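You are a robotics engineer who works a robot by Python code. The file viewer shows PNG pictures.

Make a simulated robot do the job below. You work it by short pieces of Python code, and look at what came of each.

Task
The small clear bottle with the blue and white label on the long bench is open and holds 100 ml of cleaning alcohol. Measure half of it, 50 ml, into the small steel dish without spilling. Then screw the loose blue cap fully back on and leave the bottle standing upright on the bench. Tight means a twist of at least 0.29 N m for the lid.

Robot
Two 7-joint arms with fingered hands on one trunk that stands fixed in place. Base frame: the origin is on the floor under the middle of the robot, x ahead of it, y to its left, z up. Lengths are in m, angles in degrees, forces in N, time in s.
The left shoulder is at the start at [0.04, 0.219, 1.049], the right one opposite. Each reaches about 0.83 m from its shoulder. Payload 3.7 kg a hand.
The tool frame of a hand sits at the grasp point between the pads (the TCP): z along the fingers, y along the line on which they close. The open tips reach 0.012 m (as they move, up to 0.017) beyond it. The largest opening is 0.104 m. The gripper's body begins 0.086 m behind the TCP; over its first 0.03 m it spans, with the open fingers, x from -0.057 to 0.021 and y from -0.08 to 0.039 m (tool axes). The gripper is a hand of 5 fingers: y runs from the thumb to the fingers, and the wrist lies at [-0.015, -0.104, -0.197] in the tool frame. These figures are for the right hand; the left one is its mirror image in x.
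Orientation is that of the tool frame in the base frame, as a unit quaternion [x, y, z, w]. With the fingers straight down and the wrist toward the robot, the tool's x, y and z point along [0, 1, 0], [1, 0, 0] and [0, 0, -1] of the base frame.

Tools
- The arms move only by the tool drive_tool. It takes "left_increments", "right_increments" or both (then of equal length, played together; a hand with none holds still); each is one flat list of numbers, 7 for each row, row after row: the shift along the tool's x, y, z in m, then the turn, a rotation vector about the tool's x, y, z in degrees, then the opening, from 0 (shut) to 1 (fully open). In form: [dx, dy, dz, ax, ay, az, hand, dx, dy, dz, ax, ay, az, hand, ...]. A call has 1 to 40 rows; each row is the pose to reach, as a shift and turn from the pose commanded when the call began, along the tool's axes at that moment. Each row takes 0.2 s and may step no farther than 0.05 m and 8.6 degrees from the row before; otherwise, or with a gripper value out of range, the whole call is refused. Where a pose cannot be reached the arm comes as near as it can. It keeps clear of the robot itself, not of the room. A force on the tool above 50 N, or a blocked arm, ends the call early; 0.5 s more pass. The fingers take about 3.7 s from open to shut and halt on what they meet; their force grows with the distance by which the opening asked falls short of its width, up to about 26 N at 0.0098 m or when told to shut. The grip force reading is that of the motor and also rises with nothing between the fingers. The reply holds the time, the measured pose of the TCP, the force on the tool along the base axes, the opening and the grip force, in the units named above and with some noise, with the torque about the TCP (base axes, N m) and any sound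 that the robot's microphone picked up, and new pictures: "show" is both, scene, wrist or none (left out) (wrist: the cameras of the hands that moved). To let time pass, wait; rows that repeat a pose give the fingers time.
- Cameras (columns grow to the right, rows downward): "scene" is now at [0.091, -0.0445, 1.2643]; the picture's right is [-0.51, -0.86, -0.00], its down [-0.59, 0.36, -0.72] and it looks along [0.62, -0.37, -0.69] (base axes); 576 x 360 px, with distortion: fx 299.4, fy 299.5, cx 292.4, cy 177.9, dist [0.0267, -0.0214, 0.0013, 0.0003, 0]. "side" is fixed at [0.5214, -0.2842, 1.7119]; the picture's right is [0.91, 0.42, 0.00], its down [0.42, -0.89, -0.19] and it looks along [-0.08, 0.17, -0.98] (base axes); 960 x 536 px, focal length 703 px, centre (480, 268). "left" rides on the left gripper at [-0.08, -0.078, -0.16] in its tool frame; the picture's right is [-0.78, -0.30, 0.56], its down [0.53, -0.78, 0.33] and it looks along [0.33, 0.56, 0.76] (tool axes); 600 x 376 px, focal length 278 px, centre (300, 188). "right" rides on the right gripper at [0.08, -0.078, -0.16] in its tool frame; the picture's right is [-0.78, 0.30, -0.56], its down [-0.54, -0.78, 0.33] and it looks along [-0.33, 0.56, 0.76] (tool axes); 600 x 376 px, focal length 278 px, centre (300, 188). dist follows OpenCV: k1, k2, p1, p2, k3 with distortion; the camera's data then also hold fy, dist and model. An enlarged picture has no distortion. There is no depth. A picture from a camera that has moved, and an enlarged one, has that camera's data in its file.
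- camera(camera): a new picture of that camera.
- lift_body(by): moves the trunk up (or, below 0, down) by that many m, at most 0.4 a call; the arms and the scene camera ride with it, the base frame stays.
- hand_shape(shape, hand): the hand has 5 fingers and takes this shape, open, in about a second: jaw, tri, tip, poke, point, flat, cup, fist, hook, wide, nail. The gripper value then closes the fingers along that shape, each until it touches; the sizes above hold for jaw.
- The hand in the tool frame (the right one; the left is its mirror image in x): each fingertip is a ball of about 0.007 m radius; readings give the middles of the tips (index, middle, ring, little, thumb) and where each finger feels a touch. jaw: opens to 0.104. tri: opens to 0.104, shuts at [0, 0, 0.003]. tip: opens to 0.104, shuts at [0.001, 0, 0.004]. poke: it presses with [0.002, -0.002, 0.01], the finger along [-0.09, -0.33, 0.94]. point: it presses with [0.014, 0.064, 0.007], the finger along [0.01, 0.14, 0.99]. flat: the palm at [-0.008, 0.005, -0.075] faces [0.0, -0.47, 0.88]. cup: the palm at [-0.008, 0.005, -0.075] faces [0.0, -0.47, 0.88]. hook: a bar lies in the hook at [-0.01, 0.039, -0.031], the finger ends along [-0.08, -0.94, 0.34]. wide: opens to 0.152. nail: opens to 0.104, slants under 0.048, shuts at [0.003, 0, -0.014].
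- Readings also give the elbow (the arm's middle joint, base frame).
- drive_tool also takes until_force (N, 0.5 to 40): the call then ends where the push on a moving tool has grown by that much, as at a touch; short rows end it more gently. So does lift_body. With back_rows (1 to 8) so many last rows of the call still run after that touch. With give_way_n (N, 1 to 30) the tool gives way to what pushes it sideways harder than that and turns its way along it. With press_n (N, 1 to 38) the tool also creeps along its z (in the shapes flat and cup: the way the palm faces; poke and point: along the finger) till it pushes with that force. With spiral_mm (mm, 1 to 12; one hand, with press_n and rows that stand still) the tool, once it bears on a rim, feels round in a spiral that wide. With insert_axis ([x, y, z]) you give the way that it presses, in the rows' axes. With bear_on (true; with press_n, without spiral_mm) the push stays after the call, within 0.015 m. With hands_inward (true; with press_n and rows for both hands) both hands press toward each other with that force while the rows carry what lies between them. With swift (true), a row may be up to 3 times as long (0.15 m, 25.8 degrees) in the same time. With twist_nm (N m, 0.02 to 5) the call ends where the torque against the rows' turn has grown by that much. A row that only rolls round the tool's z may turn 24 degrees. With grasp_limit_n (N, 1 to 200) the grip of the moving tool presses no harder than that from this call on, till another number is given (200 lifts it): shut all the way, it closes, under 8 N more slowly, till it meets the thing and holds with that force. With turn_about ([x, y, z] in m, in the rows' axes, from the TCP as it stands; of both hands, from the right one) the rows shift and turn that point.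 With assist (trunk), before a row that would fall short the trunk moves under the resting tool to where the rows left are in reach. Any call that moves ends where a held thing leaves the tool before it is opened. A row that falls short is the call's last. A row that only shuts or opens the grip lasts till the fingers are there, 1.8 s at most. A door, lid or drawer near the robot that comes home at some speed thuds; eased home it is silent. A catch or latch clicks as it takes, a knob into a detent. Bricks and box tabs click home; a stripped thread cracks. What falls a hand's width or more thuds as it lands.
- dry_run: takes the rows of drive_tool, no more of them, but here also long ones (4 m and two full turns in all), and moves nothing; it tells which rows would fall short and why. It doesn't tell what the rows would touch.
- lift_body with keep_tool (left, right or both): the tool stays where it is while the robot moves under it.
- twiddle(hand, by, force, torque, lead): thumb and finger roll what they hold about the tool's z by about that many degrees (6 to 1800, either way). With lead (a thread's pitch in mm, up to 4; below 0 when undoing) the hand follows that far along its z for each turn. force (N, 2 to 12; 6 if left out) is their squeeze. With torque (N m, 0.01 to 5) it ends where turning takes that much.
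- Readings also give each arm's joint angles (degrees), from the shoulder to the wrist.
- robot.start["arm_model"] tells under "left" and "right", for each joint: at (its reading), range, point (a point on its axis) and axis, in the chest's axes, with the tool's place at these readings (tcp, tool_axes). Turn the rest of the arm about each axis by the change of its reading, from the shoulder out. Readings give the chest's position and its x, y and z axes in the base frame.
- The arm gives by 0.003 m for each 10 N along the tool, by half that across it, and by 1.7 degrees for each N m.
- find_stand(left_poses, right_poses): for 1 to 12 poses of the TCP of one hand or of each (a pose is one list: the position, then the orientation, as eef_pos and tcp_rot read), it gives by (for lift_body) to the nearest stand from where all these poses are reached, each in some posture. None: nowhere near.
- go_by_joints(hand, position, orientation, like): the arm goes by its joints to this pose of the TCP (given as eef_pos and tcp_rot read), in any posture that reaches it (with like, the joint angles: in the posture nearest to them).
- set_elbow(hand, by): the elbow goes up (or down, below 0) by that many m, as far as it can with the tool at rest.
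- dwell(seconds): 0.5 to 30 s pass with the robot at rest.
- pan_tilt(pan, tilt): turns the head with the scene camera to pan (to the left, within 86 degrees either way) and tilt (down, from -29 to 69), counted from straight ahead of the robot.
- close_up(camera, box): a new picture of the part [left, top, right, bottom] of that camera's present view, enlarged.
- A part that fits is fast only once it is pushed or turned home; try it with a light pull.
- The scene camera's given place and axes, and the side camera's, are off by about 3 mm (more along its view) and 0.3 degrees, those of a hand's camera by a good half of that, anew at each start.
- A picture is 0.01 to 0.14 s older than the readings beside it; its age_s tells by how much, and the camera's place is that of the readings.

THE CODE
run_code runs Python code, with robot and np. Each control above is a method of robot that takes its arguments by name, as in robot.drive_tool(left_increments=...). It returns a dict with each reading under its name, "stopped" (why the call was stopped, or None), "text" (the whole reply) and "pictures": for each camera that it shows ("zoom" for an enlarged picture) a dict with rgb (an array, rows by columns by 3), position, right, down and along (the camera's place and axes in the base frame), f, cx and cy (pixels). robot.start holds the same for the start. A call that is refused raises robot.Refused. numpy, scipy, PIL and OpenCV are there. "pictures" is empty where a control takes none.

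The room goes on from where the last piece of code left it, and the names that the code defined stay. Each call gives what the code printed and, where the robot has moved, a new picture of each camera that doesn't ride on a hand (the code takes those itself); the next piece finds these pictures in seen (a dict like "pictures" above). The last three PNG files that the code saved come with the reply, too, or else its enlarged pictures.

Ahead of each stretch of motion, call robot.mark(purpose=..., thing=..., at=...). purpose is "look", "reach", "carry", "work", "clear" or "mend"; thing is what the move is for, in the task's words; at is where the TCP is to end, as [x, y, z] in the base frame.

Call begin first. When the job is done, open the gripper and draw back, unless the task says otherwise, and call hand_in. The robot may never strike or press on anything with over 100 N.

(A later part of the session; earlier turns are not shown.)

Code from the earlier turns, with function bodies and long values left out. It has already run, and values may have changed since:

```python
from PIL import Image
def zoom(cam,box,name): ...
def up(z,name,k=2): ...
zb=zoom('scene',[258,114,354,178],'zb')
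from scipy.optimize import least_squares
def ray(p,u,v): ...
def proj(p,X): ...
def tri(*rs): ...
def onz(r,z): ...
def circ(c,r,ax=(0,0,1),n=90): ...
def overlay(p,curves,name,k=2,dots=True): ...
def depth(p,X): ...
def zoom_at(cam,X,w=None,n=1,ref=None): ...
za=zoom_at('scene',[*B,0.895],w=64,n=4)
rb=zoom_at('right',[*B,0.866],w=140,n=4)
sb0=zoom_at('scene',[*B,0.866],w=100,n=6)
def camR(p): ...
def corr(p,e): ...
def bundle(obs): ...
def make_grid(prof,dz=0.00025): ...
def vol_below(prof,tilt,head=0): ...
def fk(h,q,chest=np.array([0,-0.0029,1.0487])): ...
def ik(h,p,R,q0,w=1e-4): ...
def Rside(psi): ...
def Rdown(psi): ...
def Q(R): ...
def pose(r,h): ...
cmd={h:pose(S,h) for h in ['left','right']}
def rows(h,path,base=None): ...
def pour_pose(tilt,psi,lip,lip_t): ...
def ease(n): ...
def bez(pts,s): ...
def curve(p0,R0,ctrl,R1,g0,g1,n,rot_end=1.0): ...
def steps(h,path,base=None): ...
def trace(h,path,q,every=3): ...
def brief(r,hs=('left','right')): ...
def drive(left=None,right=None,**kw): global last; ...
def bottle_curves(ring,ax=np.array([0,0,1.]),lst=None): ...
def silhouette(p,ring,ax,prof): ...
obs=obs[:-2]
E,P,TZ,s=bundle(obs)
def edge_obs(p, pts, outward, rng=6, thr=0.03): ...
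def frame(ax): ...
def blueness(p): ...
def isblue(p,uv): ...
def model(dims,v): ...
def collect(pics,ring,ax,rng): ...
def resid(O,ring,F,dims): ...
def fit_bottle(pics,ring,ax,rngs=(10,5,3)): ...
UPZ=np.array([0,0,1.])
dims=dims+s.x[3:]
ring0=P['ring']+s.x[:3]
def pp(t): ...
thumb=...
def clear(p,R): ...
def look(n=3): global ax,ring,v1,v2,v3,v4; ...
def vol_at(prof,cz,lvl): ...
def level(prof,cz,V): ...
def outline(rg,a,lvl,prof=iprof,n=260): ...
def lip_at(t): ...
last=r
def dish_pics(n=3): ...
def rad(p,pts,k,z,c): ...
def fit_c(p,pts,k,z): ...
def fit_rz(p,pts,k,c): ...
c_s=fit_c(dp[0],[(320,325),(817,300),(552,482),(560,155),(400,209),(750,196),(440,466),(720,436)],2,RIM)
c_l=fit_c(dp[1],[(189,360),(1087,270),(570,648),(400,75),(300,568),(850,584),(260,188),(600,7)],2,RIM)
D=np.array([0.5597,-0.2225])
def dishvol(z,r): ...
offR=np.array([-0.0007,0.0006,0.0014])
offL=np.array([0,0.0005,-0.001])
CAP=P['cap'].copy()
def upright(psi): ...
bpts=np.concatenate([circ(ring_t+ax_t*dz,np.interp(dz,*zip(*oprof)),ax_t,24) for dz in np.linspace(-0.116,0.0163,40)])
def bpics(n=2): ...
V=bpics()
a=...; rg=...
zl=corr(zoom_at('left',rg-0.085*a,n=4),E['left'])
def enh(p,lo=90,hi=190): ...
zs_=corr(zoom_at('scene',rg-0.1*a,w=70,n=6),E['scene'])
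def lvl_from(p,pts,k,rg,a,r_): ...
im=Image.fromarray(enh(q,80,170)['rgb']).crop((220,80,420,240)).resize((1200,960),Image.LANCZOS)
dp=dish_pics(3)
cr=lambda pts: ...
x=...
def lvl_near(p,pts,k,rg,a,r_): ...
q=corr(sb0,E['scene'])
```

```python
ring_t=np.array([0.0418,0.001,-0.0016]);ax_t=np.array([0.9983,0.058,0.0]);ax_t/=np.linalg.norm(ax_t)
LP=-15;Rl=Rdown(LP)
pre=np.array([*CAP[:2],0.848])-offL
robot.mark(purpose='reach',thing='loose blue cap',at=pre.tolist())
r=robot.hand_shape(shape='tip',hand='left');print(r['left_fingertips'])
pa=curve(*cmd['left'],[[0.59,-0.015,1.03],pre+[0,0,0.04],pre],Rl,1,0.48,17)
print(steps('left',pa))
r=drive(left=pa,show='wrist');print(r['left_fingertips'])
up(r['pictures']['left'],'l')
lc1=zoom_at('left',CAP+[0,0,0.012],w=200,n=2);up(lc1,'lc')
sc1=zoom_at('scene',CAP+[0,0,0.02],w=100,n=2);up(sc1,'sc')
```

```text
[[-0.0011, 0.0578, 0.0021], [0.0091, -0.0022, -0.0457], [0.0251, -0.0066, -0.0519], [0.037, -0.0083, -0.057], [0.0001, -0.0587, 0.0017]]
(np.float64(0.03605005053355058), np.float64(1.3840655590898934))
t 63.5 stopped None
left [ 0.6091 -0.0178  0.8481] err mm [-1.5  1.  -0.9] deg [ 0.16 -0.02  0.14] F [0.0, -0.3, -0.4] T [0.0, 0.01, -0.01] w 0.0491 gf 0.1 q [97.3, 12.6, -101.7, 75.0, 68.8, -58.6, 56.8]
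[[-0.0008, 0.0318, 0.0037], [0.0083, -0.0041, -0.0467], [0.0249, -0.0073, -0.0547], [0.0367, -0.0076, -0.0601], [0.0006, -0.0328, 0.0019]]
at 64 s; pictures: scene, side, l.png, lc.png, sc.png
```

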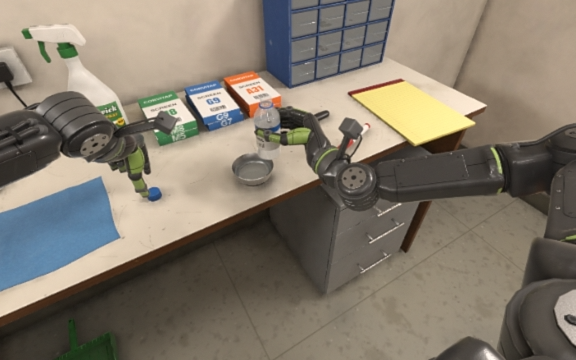

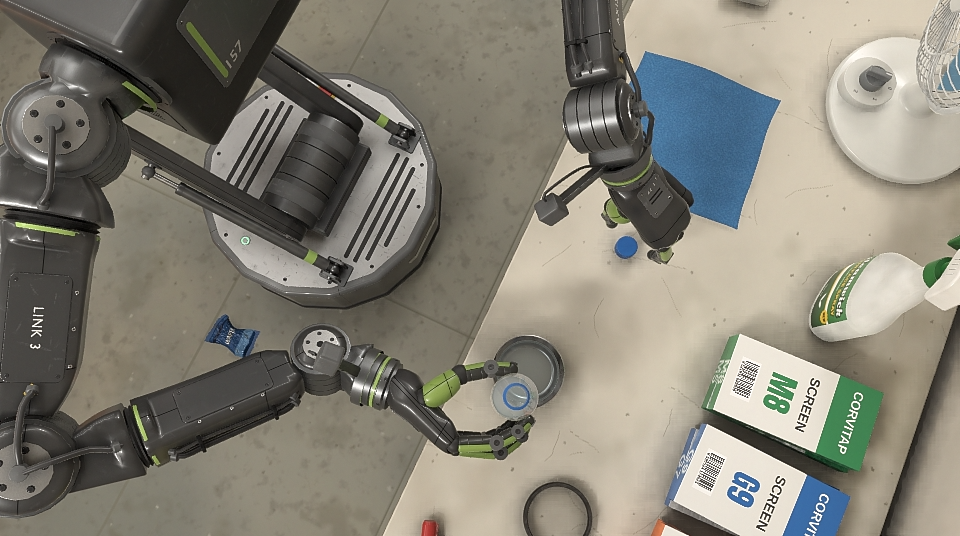

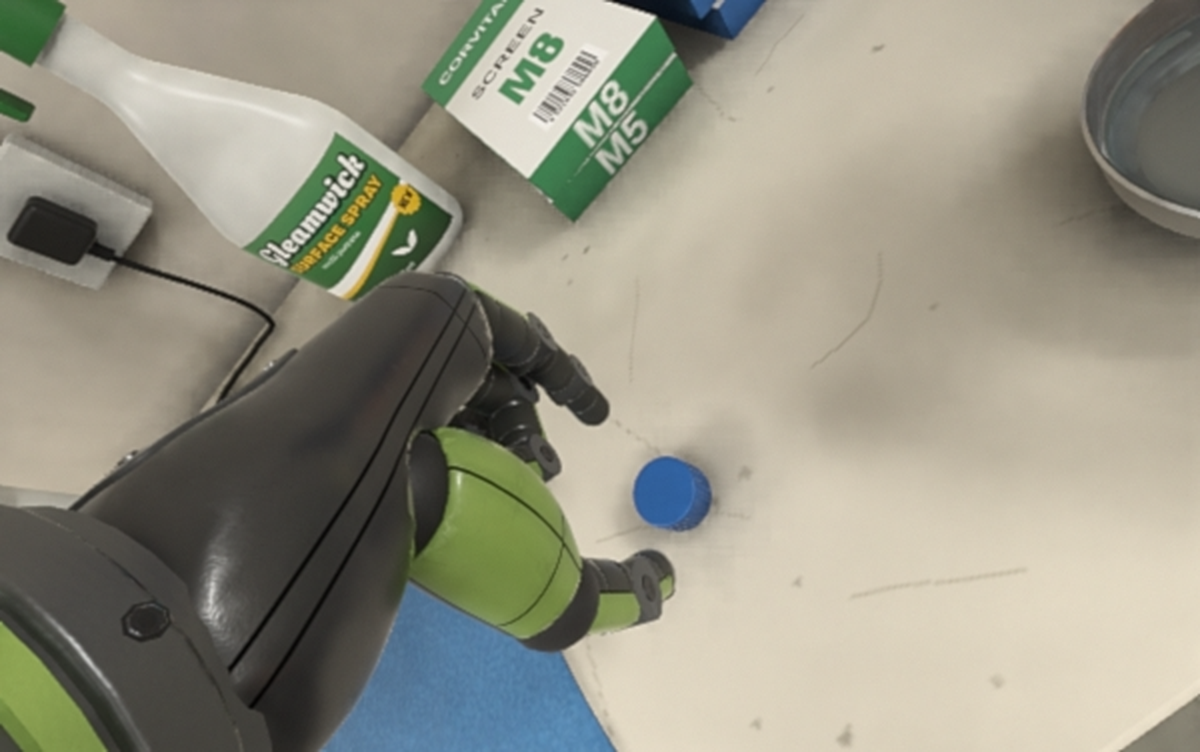

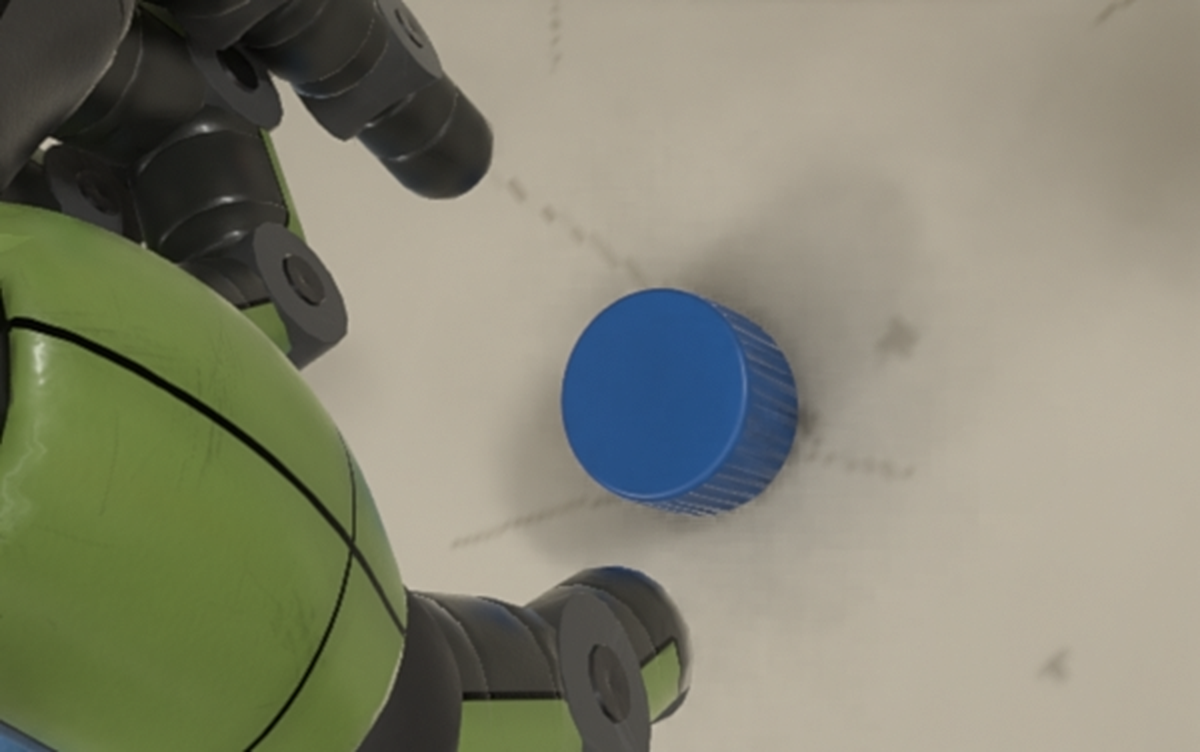

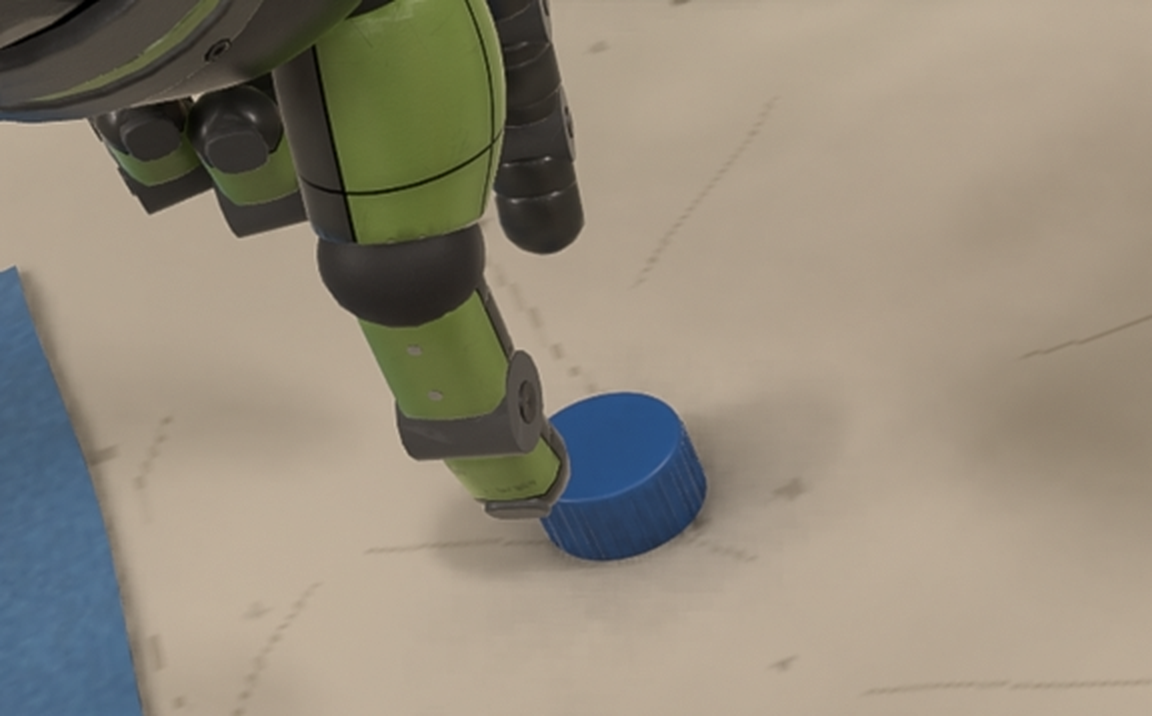

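```python
pm,Rm=pose(last,'left')
L1=corr(lc1,E['left']);S1=corr(sc1,E['scene'])
print('cap by left',onz(ray(L1,654.5/2,395/2),CAP[2]),'scene',onz(ray(S1,613/2,445/2),CAP[2]),CAP)
tips=np.array(last['left_fingertips']);it=pm+Rm@tips[0];tt=pm+Rm@tips[4]
print(proj(L1,[it,tt])*2,proj(S1,[it,tt])*2)
print('cam in tool',Rm.T@(lc1['position']-pm))
T1=corr(zoom_at('side',CAP+[0,0,0.02],n=2),E['side'])
overlay(T1,[circ(it,0.007,n=30),circ(tt,0.007,n=30),circ(CAP,0.01375,n=50)],'a',1)
obs2=obs+[('cap','left',lc1,654.5/2,395/2),('s2','left',lc1,898/2,338/2),('s3','left',lc1,1056/2,665/2)]
E2,P2,TZ2,s2=bundle(obs2);print(E2,TZ2,P2['cap'],s2.cost)
```

```text
cap by left [ 0.6101 -0.0182  0.8154] scene [ 0.6099 -0.0202  0.8154] [ 0.6106 -0.0183  0.8154]
[[463.3374 138.0297]
 [626.2781 635.6505]] [[561.3064 217.555 ]
 [527.4225 462.389 ]]
cam in tool [-0.0787 -0.0777 -0.1615]
{'scene': array([ 0.0002,  0.    ,  0.0031,  0.0018, -0.0018,  0.0009]), 'side': array([ 0.0001, -0.0002, -0.0027,  0.0011,  0.0008, -0.0023]), 'left': array([-0.0007,  0.0002,  0.0006,  0.0001, -0.0017,  0.0019]), 'right': array([ 0.0004,  0.0014,  0.0004, -0.0021,  0.0007, -0.0006])} 0.7999655300664263 [ 0.6108 -0.018   0.8151] 4.622995830041306
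at 64 s; pictures: a.png
```

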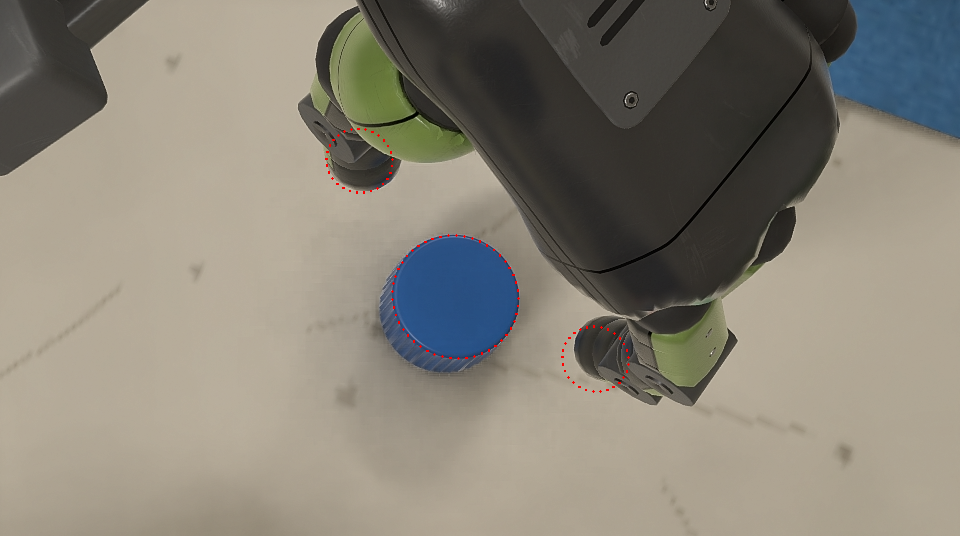

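```python
p0=cmd['left'][0];pgc=np.array([p0[0]+0.0013,p0[1]-0.0016,0.814])
robot.mark(purpose='reach',thing='loose blue cap',at=pgc.tolist())
pa=curve(p0,Rl,[pgc+[0,0,0.012],pgc],Rl,0.48,0.37,7)+[(pgc,Rl,0.0)]
r=drive(left=pa,grasp_limit_n=9);print(r['left_fingertips'],r.get('left_touch'),r.get('left_mean force'))
lc2=zoom_at('left',CAP,w=160,n=2);up(lc2,'lc')
sc2=zoom_at('scene',CAP,w=96,n=2);up(sc2,'sc')
tc2=zoom_at('side',CAP,n=2);up(tc2,'tc',1)
```

```text
t 66.6 stopped None
left [ 0.6107 -0.0193  0.8145] err mm [-1.2  1.1  0.5] deg [ 0.32 -0.04  0.21] F [-0.1, 0.5, -0.4] T [-0.02, 0.01, 0.01] w 0.0224 gf 9.1 q [93.6, 11.8, -102.7, 73.5, 65.3, -56.2, 58.2]
[[-0.0009, 0.018, 0.0043], [0.0092, -0.0043, -0.0525], [0.0245, -0.0073, -0.0615], [0.0367, -0.007, -0.0669], [0.0003, -0.0193, 0.0031]] [[0.0004, 0.013, 0.0034], None, None, None, [-0.001, -0.0141, 0.0024]] None
at 67 s; pictures: scene, side, lc.png, sc.png, tc.png
```

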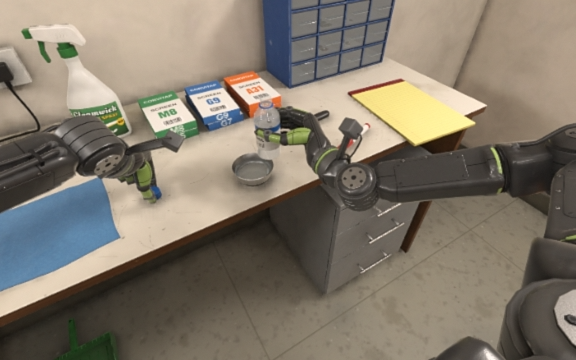

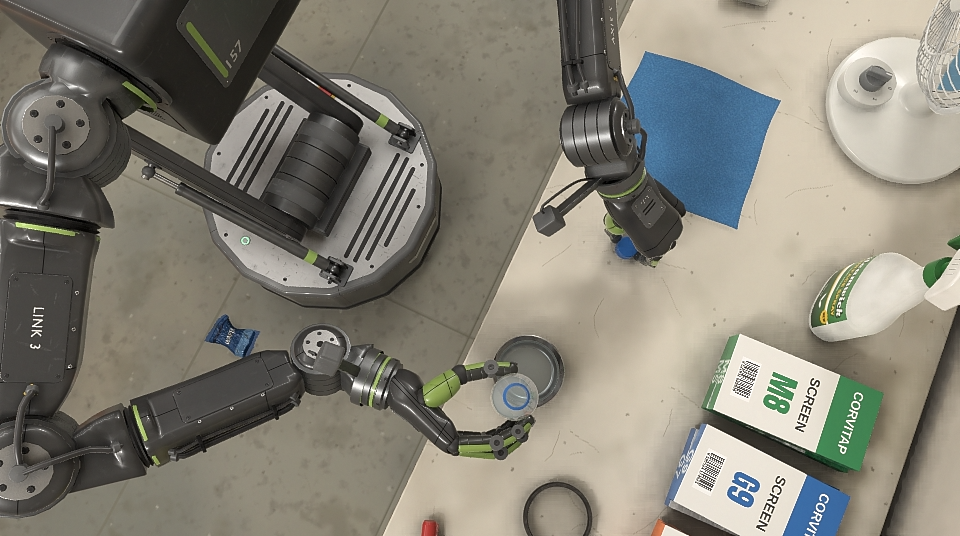

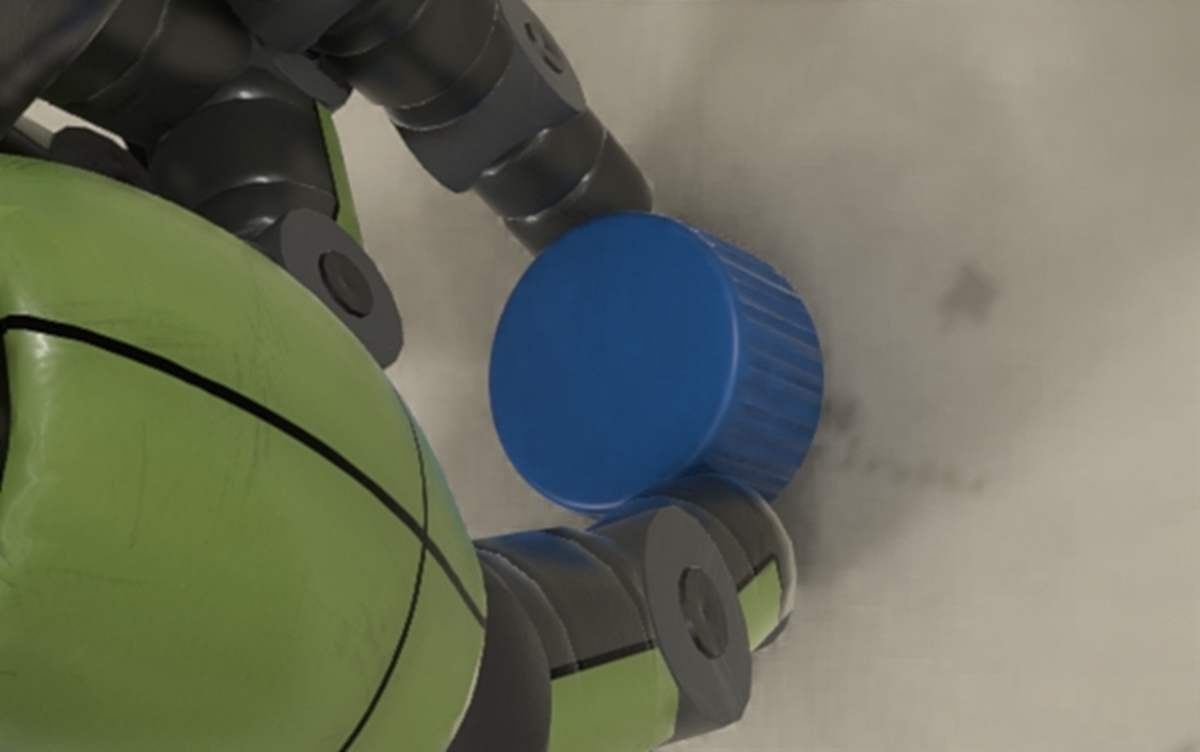

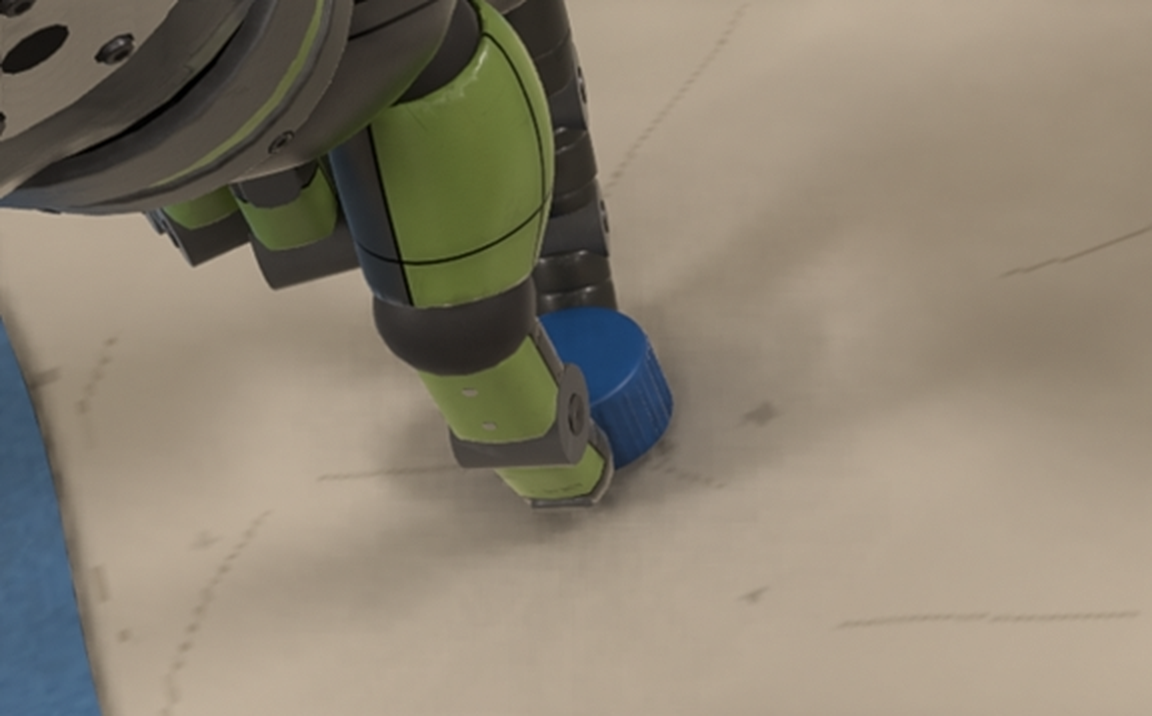

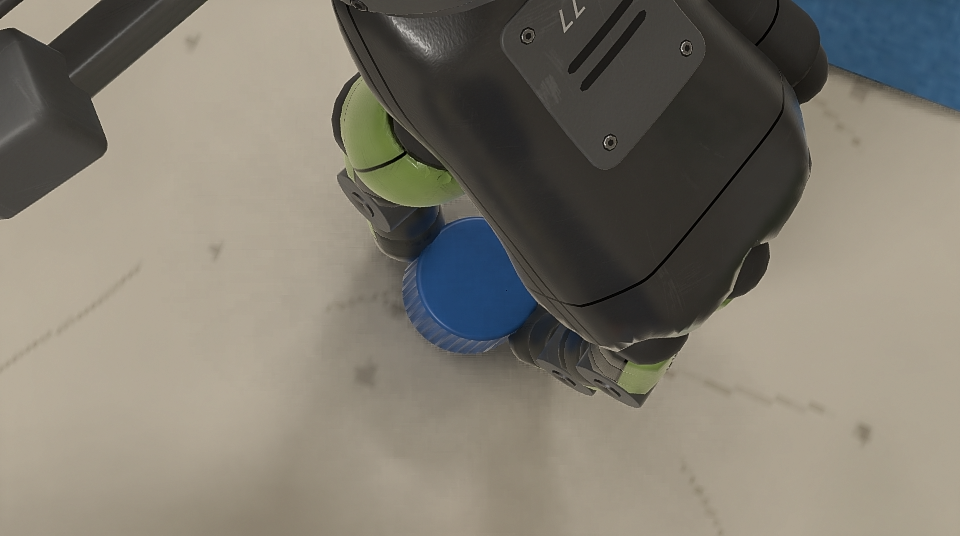

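```python
offL=np.array([-0.0009,0.0018,-0.0003])
PL=np.array([0.537,-0.066]);PS2=50
Rp=upright(PS2)
ringP=np.array([*PL,0.9165])
pP=ringP-Rp@ring_t-offR+[0,0,0.003]
n=26
pr0,Rr0=cmd['right']
pathR=curve(pr0,Rr0,[[0.548,-0.16,0.93],[pP[0],pP[1],0.94],pP+[0,0,0.03],pP],Rp,0,0,n,0.8)
pl0=cmd['left'][0];pH=np.array([*PL,0.966])-offL
pathL=[]
for i in range(1,n+1):
    t=i/n;sm=lambda x:0.5-0.5*np.cos(np.pi*np.clip(x,0,1))
    z=pl0[2]+(0.995-pl0[2])*sm(t/0.5)-(0.995-pH[2])*sm((t-0.55)/0.45)
    xy=pl0[:2]+(pH[:2]-pl0[:2])*sm((t-0.3)/0.7)
    pathL.append((np.array([*xy,z]),Rl,0))
thumb+= [(np.array([-0.045,0.045,-0.04]),0.011),(np.array([-0.03,0.055,-0.04]),0.011)]
lpts=[([0,0,0.006],0.018),([0,-0.02,0],0.01),([0,0.02,0],0.01),([0,-0.03,-0.03],0.013),([0,-0.035,-0.075],0.025),([-0.08,-0.078,-0.16],0.03)]
for (p,R,_),(q_,RL,_) in zip(pathR,pathL):
    W=np.r_[p+bpts@R.T,[p+R@[0.1,-0.078,-0.16]]]
    print(p,q_,np.array(clear(p,R)),round(min(np.linalg.norm(W-(q_+RL@np.array(c)),axis=1).min()-r_ for c,r_ in lpts),3))
print(robot.dry_run(left_increments=rows('left',pathL),right_increments=rows('right',pathR))['text'])
```

```text
[ 0.5549 -0.2605  0.928 ] [ 0.6119 -0.0204  0.8166] [0.0235 0.0534 0.0542 0.0711] 0.136
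[ 0.5546 -0.2561  0.9281] [ 0.6119 -0.0204  0.8244] [0.0236 0.0521 0.0543 0.0712] 0.133
[ 0.5541 -0.2488  0.9283] [ 0.6119 -0.0204  0.8368] [0.0238 0.0508 0.0545 0.0714] 0.13
[ 0.5534 -0.2389  0.9286] [ 0.6119 -0.0204  0.8531] [0.024  0.0504 0.0547 0.0717] 0.127
[ 0.5525 -0.2265  0.9289] [ 0.6119 -0.0204  0.8724] [0.0261 0.0493 0.0551 0.0721] 0.12
[ 0.5514 -0.2121  0.9294] [ 0.6119 -0.0204  0.8936] [0.0253 0.0465 0.0555 0.0725] 0.115
[ 0.5502 -0.1962  0.9298] [ 0.6119 -0.0204  0.9154] [0.0252 0.0471 0.0559 0.073 ] 0.113
[ 0.549  -0.1793  0.9301] [ 0.6118 -0.0204  0.9366] [0.0256 0.0445 0.0562 0.0733] 0.116
[ 0.5476 -0.162   0.9301] [ 0.6111 -0.0209  0.9559] [0.0256 0.0435 0.0562 0.0733] 0.114
[ 0.5463 -0.1451  0.9297] [ 0.6092 -0.0221  0.9722] [0.0266 0.043  0.0558 0.0729] 0.099
[ 0.545  -0.1291  0.9287] [ 0.6064 -0.0239  0.9846] [0.0344 0.0429 0.0548 0.0719] 0.086
[ 0.5438 -0.1146  0.9269] [ 0.6026 -0.0263  0.9924] [0.0449 0.0433 0.053  0.0702] 0.075
[ 0.5428 -0.102   0.9243] [ 0.5979 -0.0293  0.995 ] [0.0552 0.0435 0.0504 0.0676] 0.064
[ 0.5419 -0.0915  0.9209] [ 0.5926 -0.0327  0.995 ] [0.0642 0.0443 0.047  0.0642] 0.051
[ 0.5413 -0.0832  0.9168] [ 0.5868 -0.0365  0.9947] [0.0714 0.0453 0.0429 0.0601] 0.04
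[ 0.5407 -0.0769  0.912 ] [ 0.5806 -0.0404  0.9935] [0.0769 0.0454 0.0381 0.0554] 0.031
[ 0.5404 -0.0726  0.9069] [ 0.5742 -0.0445  0.9914] [0.0809 0.0447 0.0329 0.0502] 0.023
[ 0.5401 -0.0697  0.9016] [ 0.5679 -0.0486  0.9885] [0.0838 0.0434 0.0276 0.0449] 0.017
[ 0.54   -0.0679  0.8963] [ 0.5618 -0.0525  0.985 ] [0.0856 0.0422 0.0224 0.0397] 0.013
[ 0.5399 -0.067   0.8914] [ 0.556  -0.0562  0.9812] [0.0865 0.0412 0.0174 0.0348] 0.01
[ 0.5398 -0.0665  0.887 ] [ 0.5508 -0.0595  0.9774] [0.087  0.0402 0.013  0.0304] 0.009
[ 0.5398 -0.0664  0.8832] [ 0.5464 -0.0624  0.9738] [0.0872 0.0396 0.0093 0.0266] 0.009
[ 0.5398 -0.0663  0.8802] [ 0.5427 -0.0647  0.9707] [0.0873 0.0392 0.0063 0.0236] 0.01
[ 0.5398 -0.0663  0.8781] [ 0.5401 -0.0664  0.9683] [0.0873 0.0388 0.0041 0.0214] 0.01
[ 0.5398 -0.0663  0.8768] [ 0.5384 -0.0674  0.9668] [0.0873 0.0382 0.0028 0.0201] 0.011
[ 0.5398 -0.0663  0.8763] [ 0.5379 -0.0678  0.9663] [0.0873 0.038  0.0023 0.0197] 0.011
every row is in reach
left fingertips at the last pose, as now bent (base frame): [[0.554, -0.072, 0.963], [0.536, -0.057, 1.02], [0.537, -0.04, 1.028], [0.54, -0.03, 1.034], [0.519, -0.062, 0.964]]
right fingertips at the last pose, as now bent (base frame): [[0.562, -0.08, 0.884], [0.562, -0.08, 0.867], [0.56, -0.084, 0.851], [0.552, -0.093, 0.836], [0.518, -0.044, 0.877]]
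at 67 s; pictures: scene, side
```

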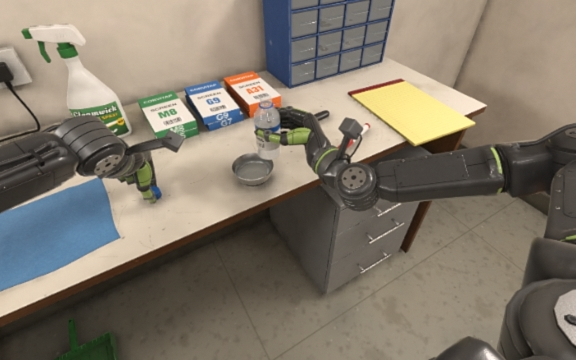

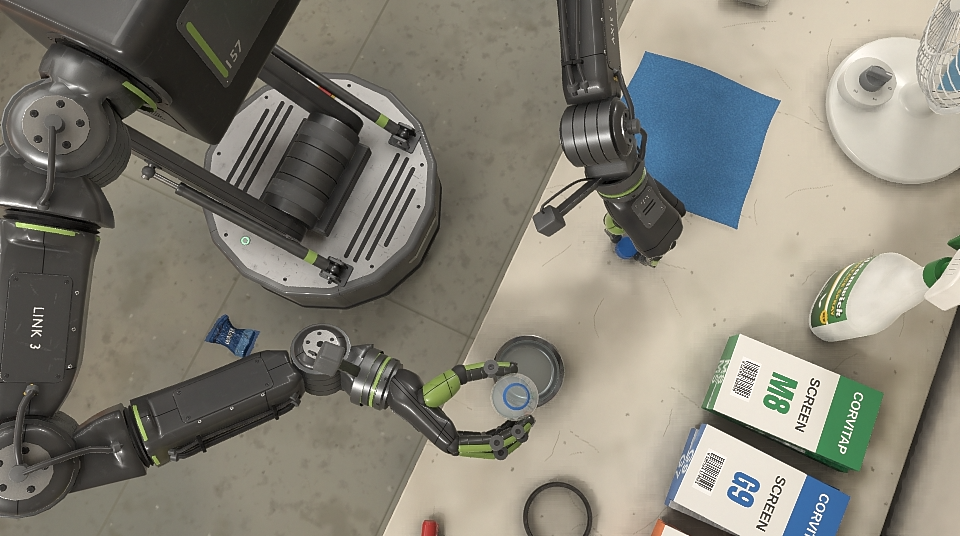

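```python
robot.mark(purpose='carry',thing='small clear bottle and loose blue cap',at=(pP-[0,0,0.003]).tolist())
r=drive(left=pathL,right=pathR)
r=drive(right=[(pP-[0,0,0.001*k],Rp,0) for k in range(1,7)],until_force=2.0)
print(r['right_touch'],r['left_touch'])
pm,Rm=pose(last,'right');ring=pm+Rm@ring_t;ax=Rm@ax_t
def cpics(n=2,dz=0.025):
    X=ring+[0,0,dz]
    return [corr(zoom_at('right',X,w=200,n=n),E['right']),corr(zoom_at('scene',X,w=96,n=n),E['scene']),corr(zoom_at('left',X,w=160,n=n),E['left']),corr(zoom_at('side',X,n=n),E['side'])]
W=cpics()
def sheet(ps,name):
    ims=[Image.fromarray(p['rgb']).resize((960,600),Image.LANCZOS) for p in ps]
    out=Image.new('RGB',(1920,600*((len(ims)+1)//2)))
    for i,im in enumerate(ims):out.paste(im,(960*(i%2),600*(i//2)))
    out.save(name+'.png')
up(W[0],'a');up(W[1],'b');up(W[2],'c')
```

```text
t 72.2 stopped None
left [ 0.5384 -0.0668  0.9661] err mm [ 0.5  1.  -0.2] deg [ 0.32 -0.04  0.14] F [-1.0, -0.7, 0.0] T [0.0, 0.01, -0.01] w 0.024 gf 9.0 q [110.4, 9.3, -95.6, 83.7, 77.3, -72.0, 63.9]
right [ 0.5388 -0.0643  0.8785] err mm [-1.   2.   2.2] deg [-0.13  0.14 -0.32] F [0.0, 0.0, -0.2] T [0.0, 0.01, -0.02] w 0.0397 gf 15.2 q [66.7, 42.6, -101.9, 116.7, 142.9, 68.5, 15.0]
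t 74.0 stopped stopped in row 6 (right hand): the force on the tool changed by as much as was asked; the commanded pose now lies on the row's line, as far along as the tool got
right [ 0.5402 -0.0644  0.875 ] err mm [0. 0. 0.] deg [0. 0. 0.] F [0.5, -0.2, 1.5] T [-0.02, -0.04, -0.02] w 0.0392 gf 15.2 q [66.3, 42.7, -101.9, 116.2, 142.2, 68.2, 15.4]
[[0.0061, 0.023, 0.0045], [-0.0113, 0.0222, 0.0044], [-0.027, 0.0221, -0.0004], [-0.0421, 0.0202, -0.0103], [0.002, -0.0252, 0.0038]] [[0.001, 0.0129, 0.0038], None, None, None, [-0.0005, -0.0142, 0.0017]]
at 74 s; pictures: scene, side, a.png, b.png, c.png
```

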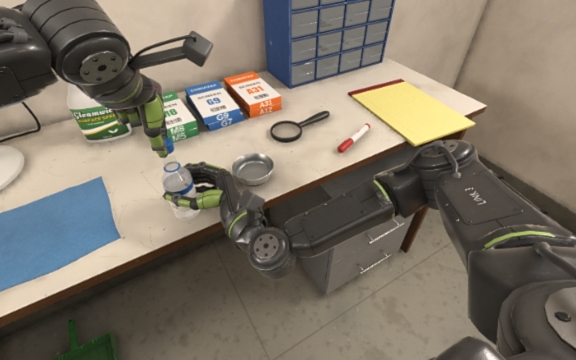

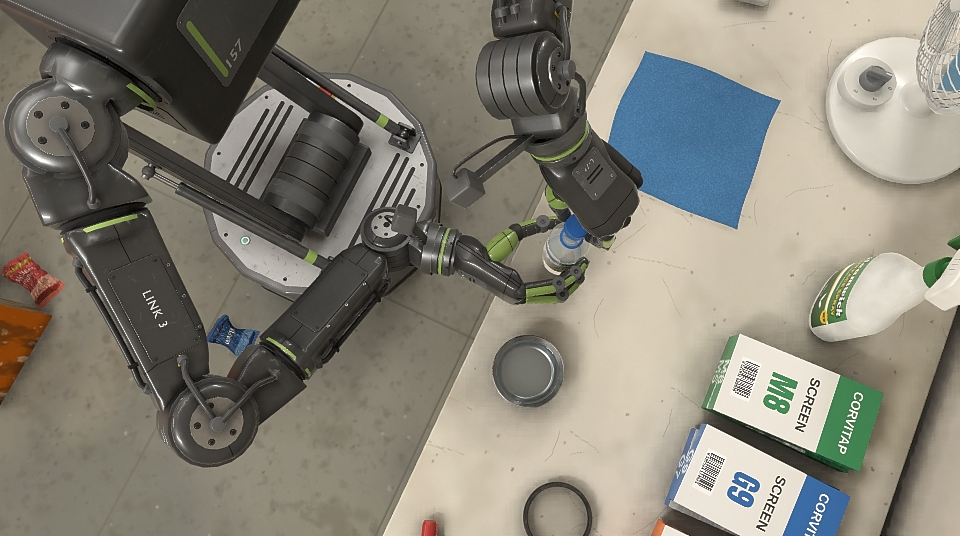

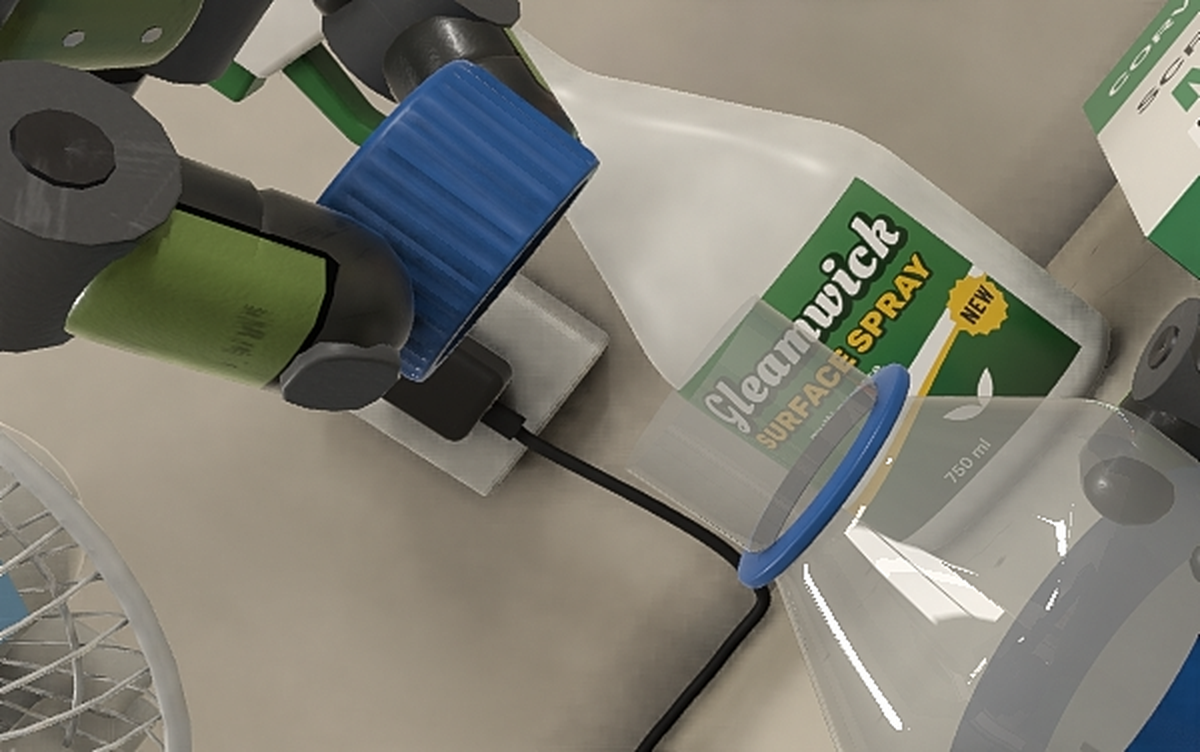

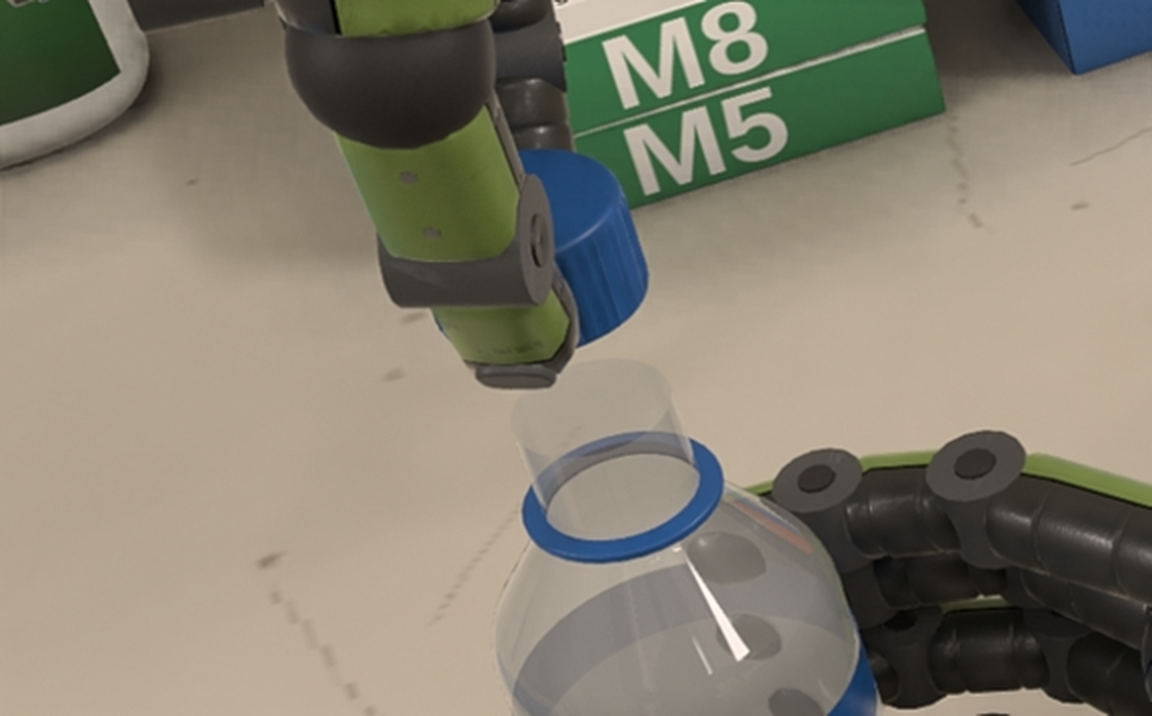

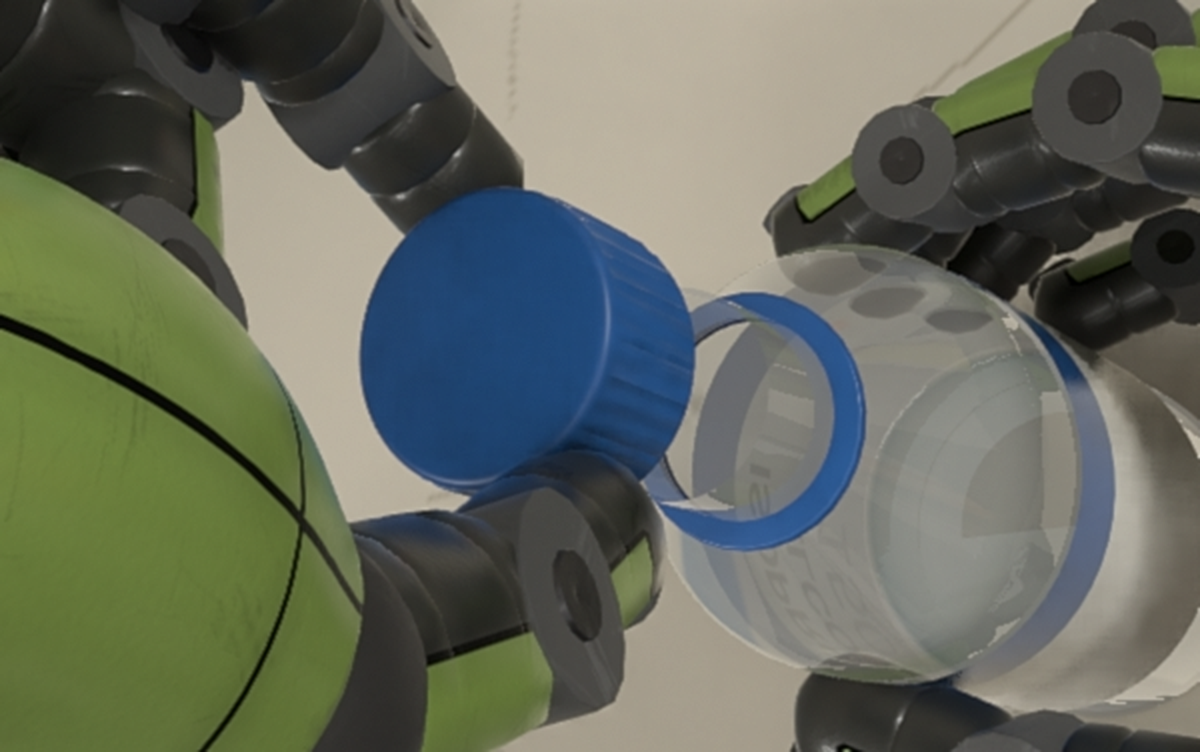

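```python
from scipy.spatial import ConvexHull
def shift(p,d):
    q=dict(p);q['position']=p['position']+d;return q
def align(p,ring,ax):
    q=p
    for rng in (16,8,4,3):
        O=[o for o in collect([q],ring,ax,rng) if o[2]==2]
        v=ring-q['position'];Fv=frame(v/np.linalg.norm(v)+1e-6)
        s=least_squares(lambda x:resid(O,ring+Fv[:,:2]@x,frame(ax),dims),np.zeros(2),loss='soft_l1',f_scale=.5,x_scale=.001)
        q=shift(q,-Fv[:,:2]@s.x)
    print('align',((q['position']-p['position'])*1000).round(2),len(s.fun),np.median(abs(s.fun)).round(2));return q
def cap_pts(c,a,H=0.0152,R_=0.01385):
    return np.concatenate([circ(c+a*dz,rr,a,72) for dz,rr in [(0,R_-0.0002),(0.0003,R_),(H-0.0008,R_),(H,R_-0.0007)]])
def hull_d(p,X,uv):
    h=ConvexHull(proj(p,X)).equations;return (uv@h[:,:2].T+h[:,2]).max(1)
Vb=bpics()
ring,ax,k,e=fit_bottle(Vb[1:],ring,ax,(16,8,4,3));print(ring,ax,k,e)
for v in Vb:print(fit_bottle([v],ring,ax,(16,8,4,3)))
WA=[align(p,ring,ax) for p in W]
pts=[np.array([(599,162),(417,381),(465,60),(400,102),(360,147),(320,200),(530,106),(520,270),(560,218),(470,328)])/2,
np.array([(540,149),(590,158),(618,180),(648,280),(630,317),(590,341),(636,228),(439,330)])/2,
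np.array([(360,350),(375,285),(420,221),(500,187),(375,425),(420,476),(465,493),(694,355),(683,297),(660,258),(685,415),(660,462),(600,219)])/2]
def fit_cap(WA,pts,c0):
    A=lambda x:np.array([x[3],x[4],1])/np.linalg.norm([x[3],x[4],1])
    s=least_squares(lambda x:np.concatenate([hull_d(p,cap_pts(x[:3],A(x),x[5],x[6]),uv) for p,uv in zip(WA,pts)]),[*c0,0,0,0.0152,0.01385],x_scale=[.001]*3+[.05]*2+[.001]*2,loss='soft_l1')
    print(s.x,np.abs(s.fun).max());return s.x[:3],A(s.x)
cc,ca=fit_cap(WA,pts,ring+[0,0,0.036]);print('offset',(cc-ring)*1000,'tilt',np.degrees(ca[:2]))
overlay(WA[0],[cap_pts(cc,ca),circ(ring+ax*0.0163,0.011,ax)],'a')
overlay(WA[3],[cap_pts(cc,ca),circ(ring+ax*0.0163,0.011,ax)],'b')
```

```text
[ 0.5378 -0.0658  0.9167] [0.0041 0.0085 1.    ] 307 0.328
(array([ 0.5384, -0.0684,  0.9159]), array([ 0.0112, -0.0005,  0.9999]), 179, np.float64(0.052))
(array([ 0.5381, -0.0661,  0.9164]), array([ 0.0025, -0.0013,  1.    ]), 181, np.float64(0.025))
(array([ 0.5379, -0.0656,  0.9162]), array([-0.0011,  0.0015,  1.    ]), 98, np.float64(0.027))
(array([ 0.5363, -0.0662,  0.9156]), array([0.0129, 0.0022, 0.9999]), 123, np.float64(0.177))
align [-0.95  2.66  0.84] 72 0.24
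align [-0.01  0.22 -0.03] 107 0.25
align [1.61 0.42 0.86] 103 0.24
align [-0.03 -0.07 -0.02] 95 0.23
[ 0.5373 -0.065   0.9541  0.0349 -0.0148  0.0157  0.014 ] 1.6387178338114339
offset [-0.5521  0.7621 37.4255] tilt [ 1.9986 -0.8455]
at 74 s; pictures: a.png, b.png
```

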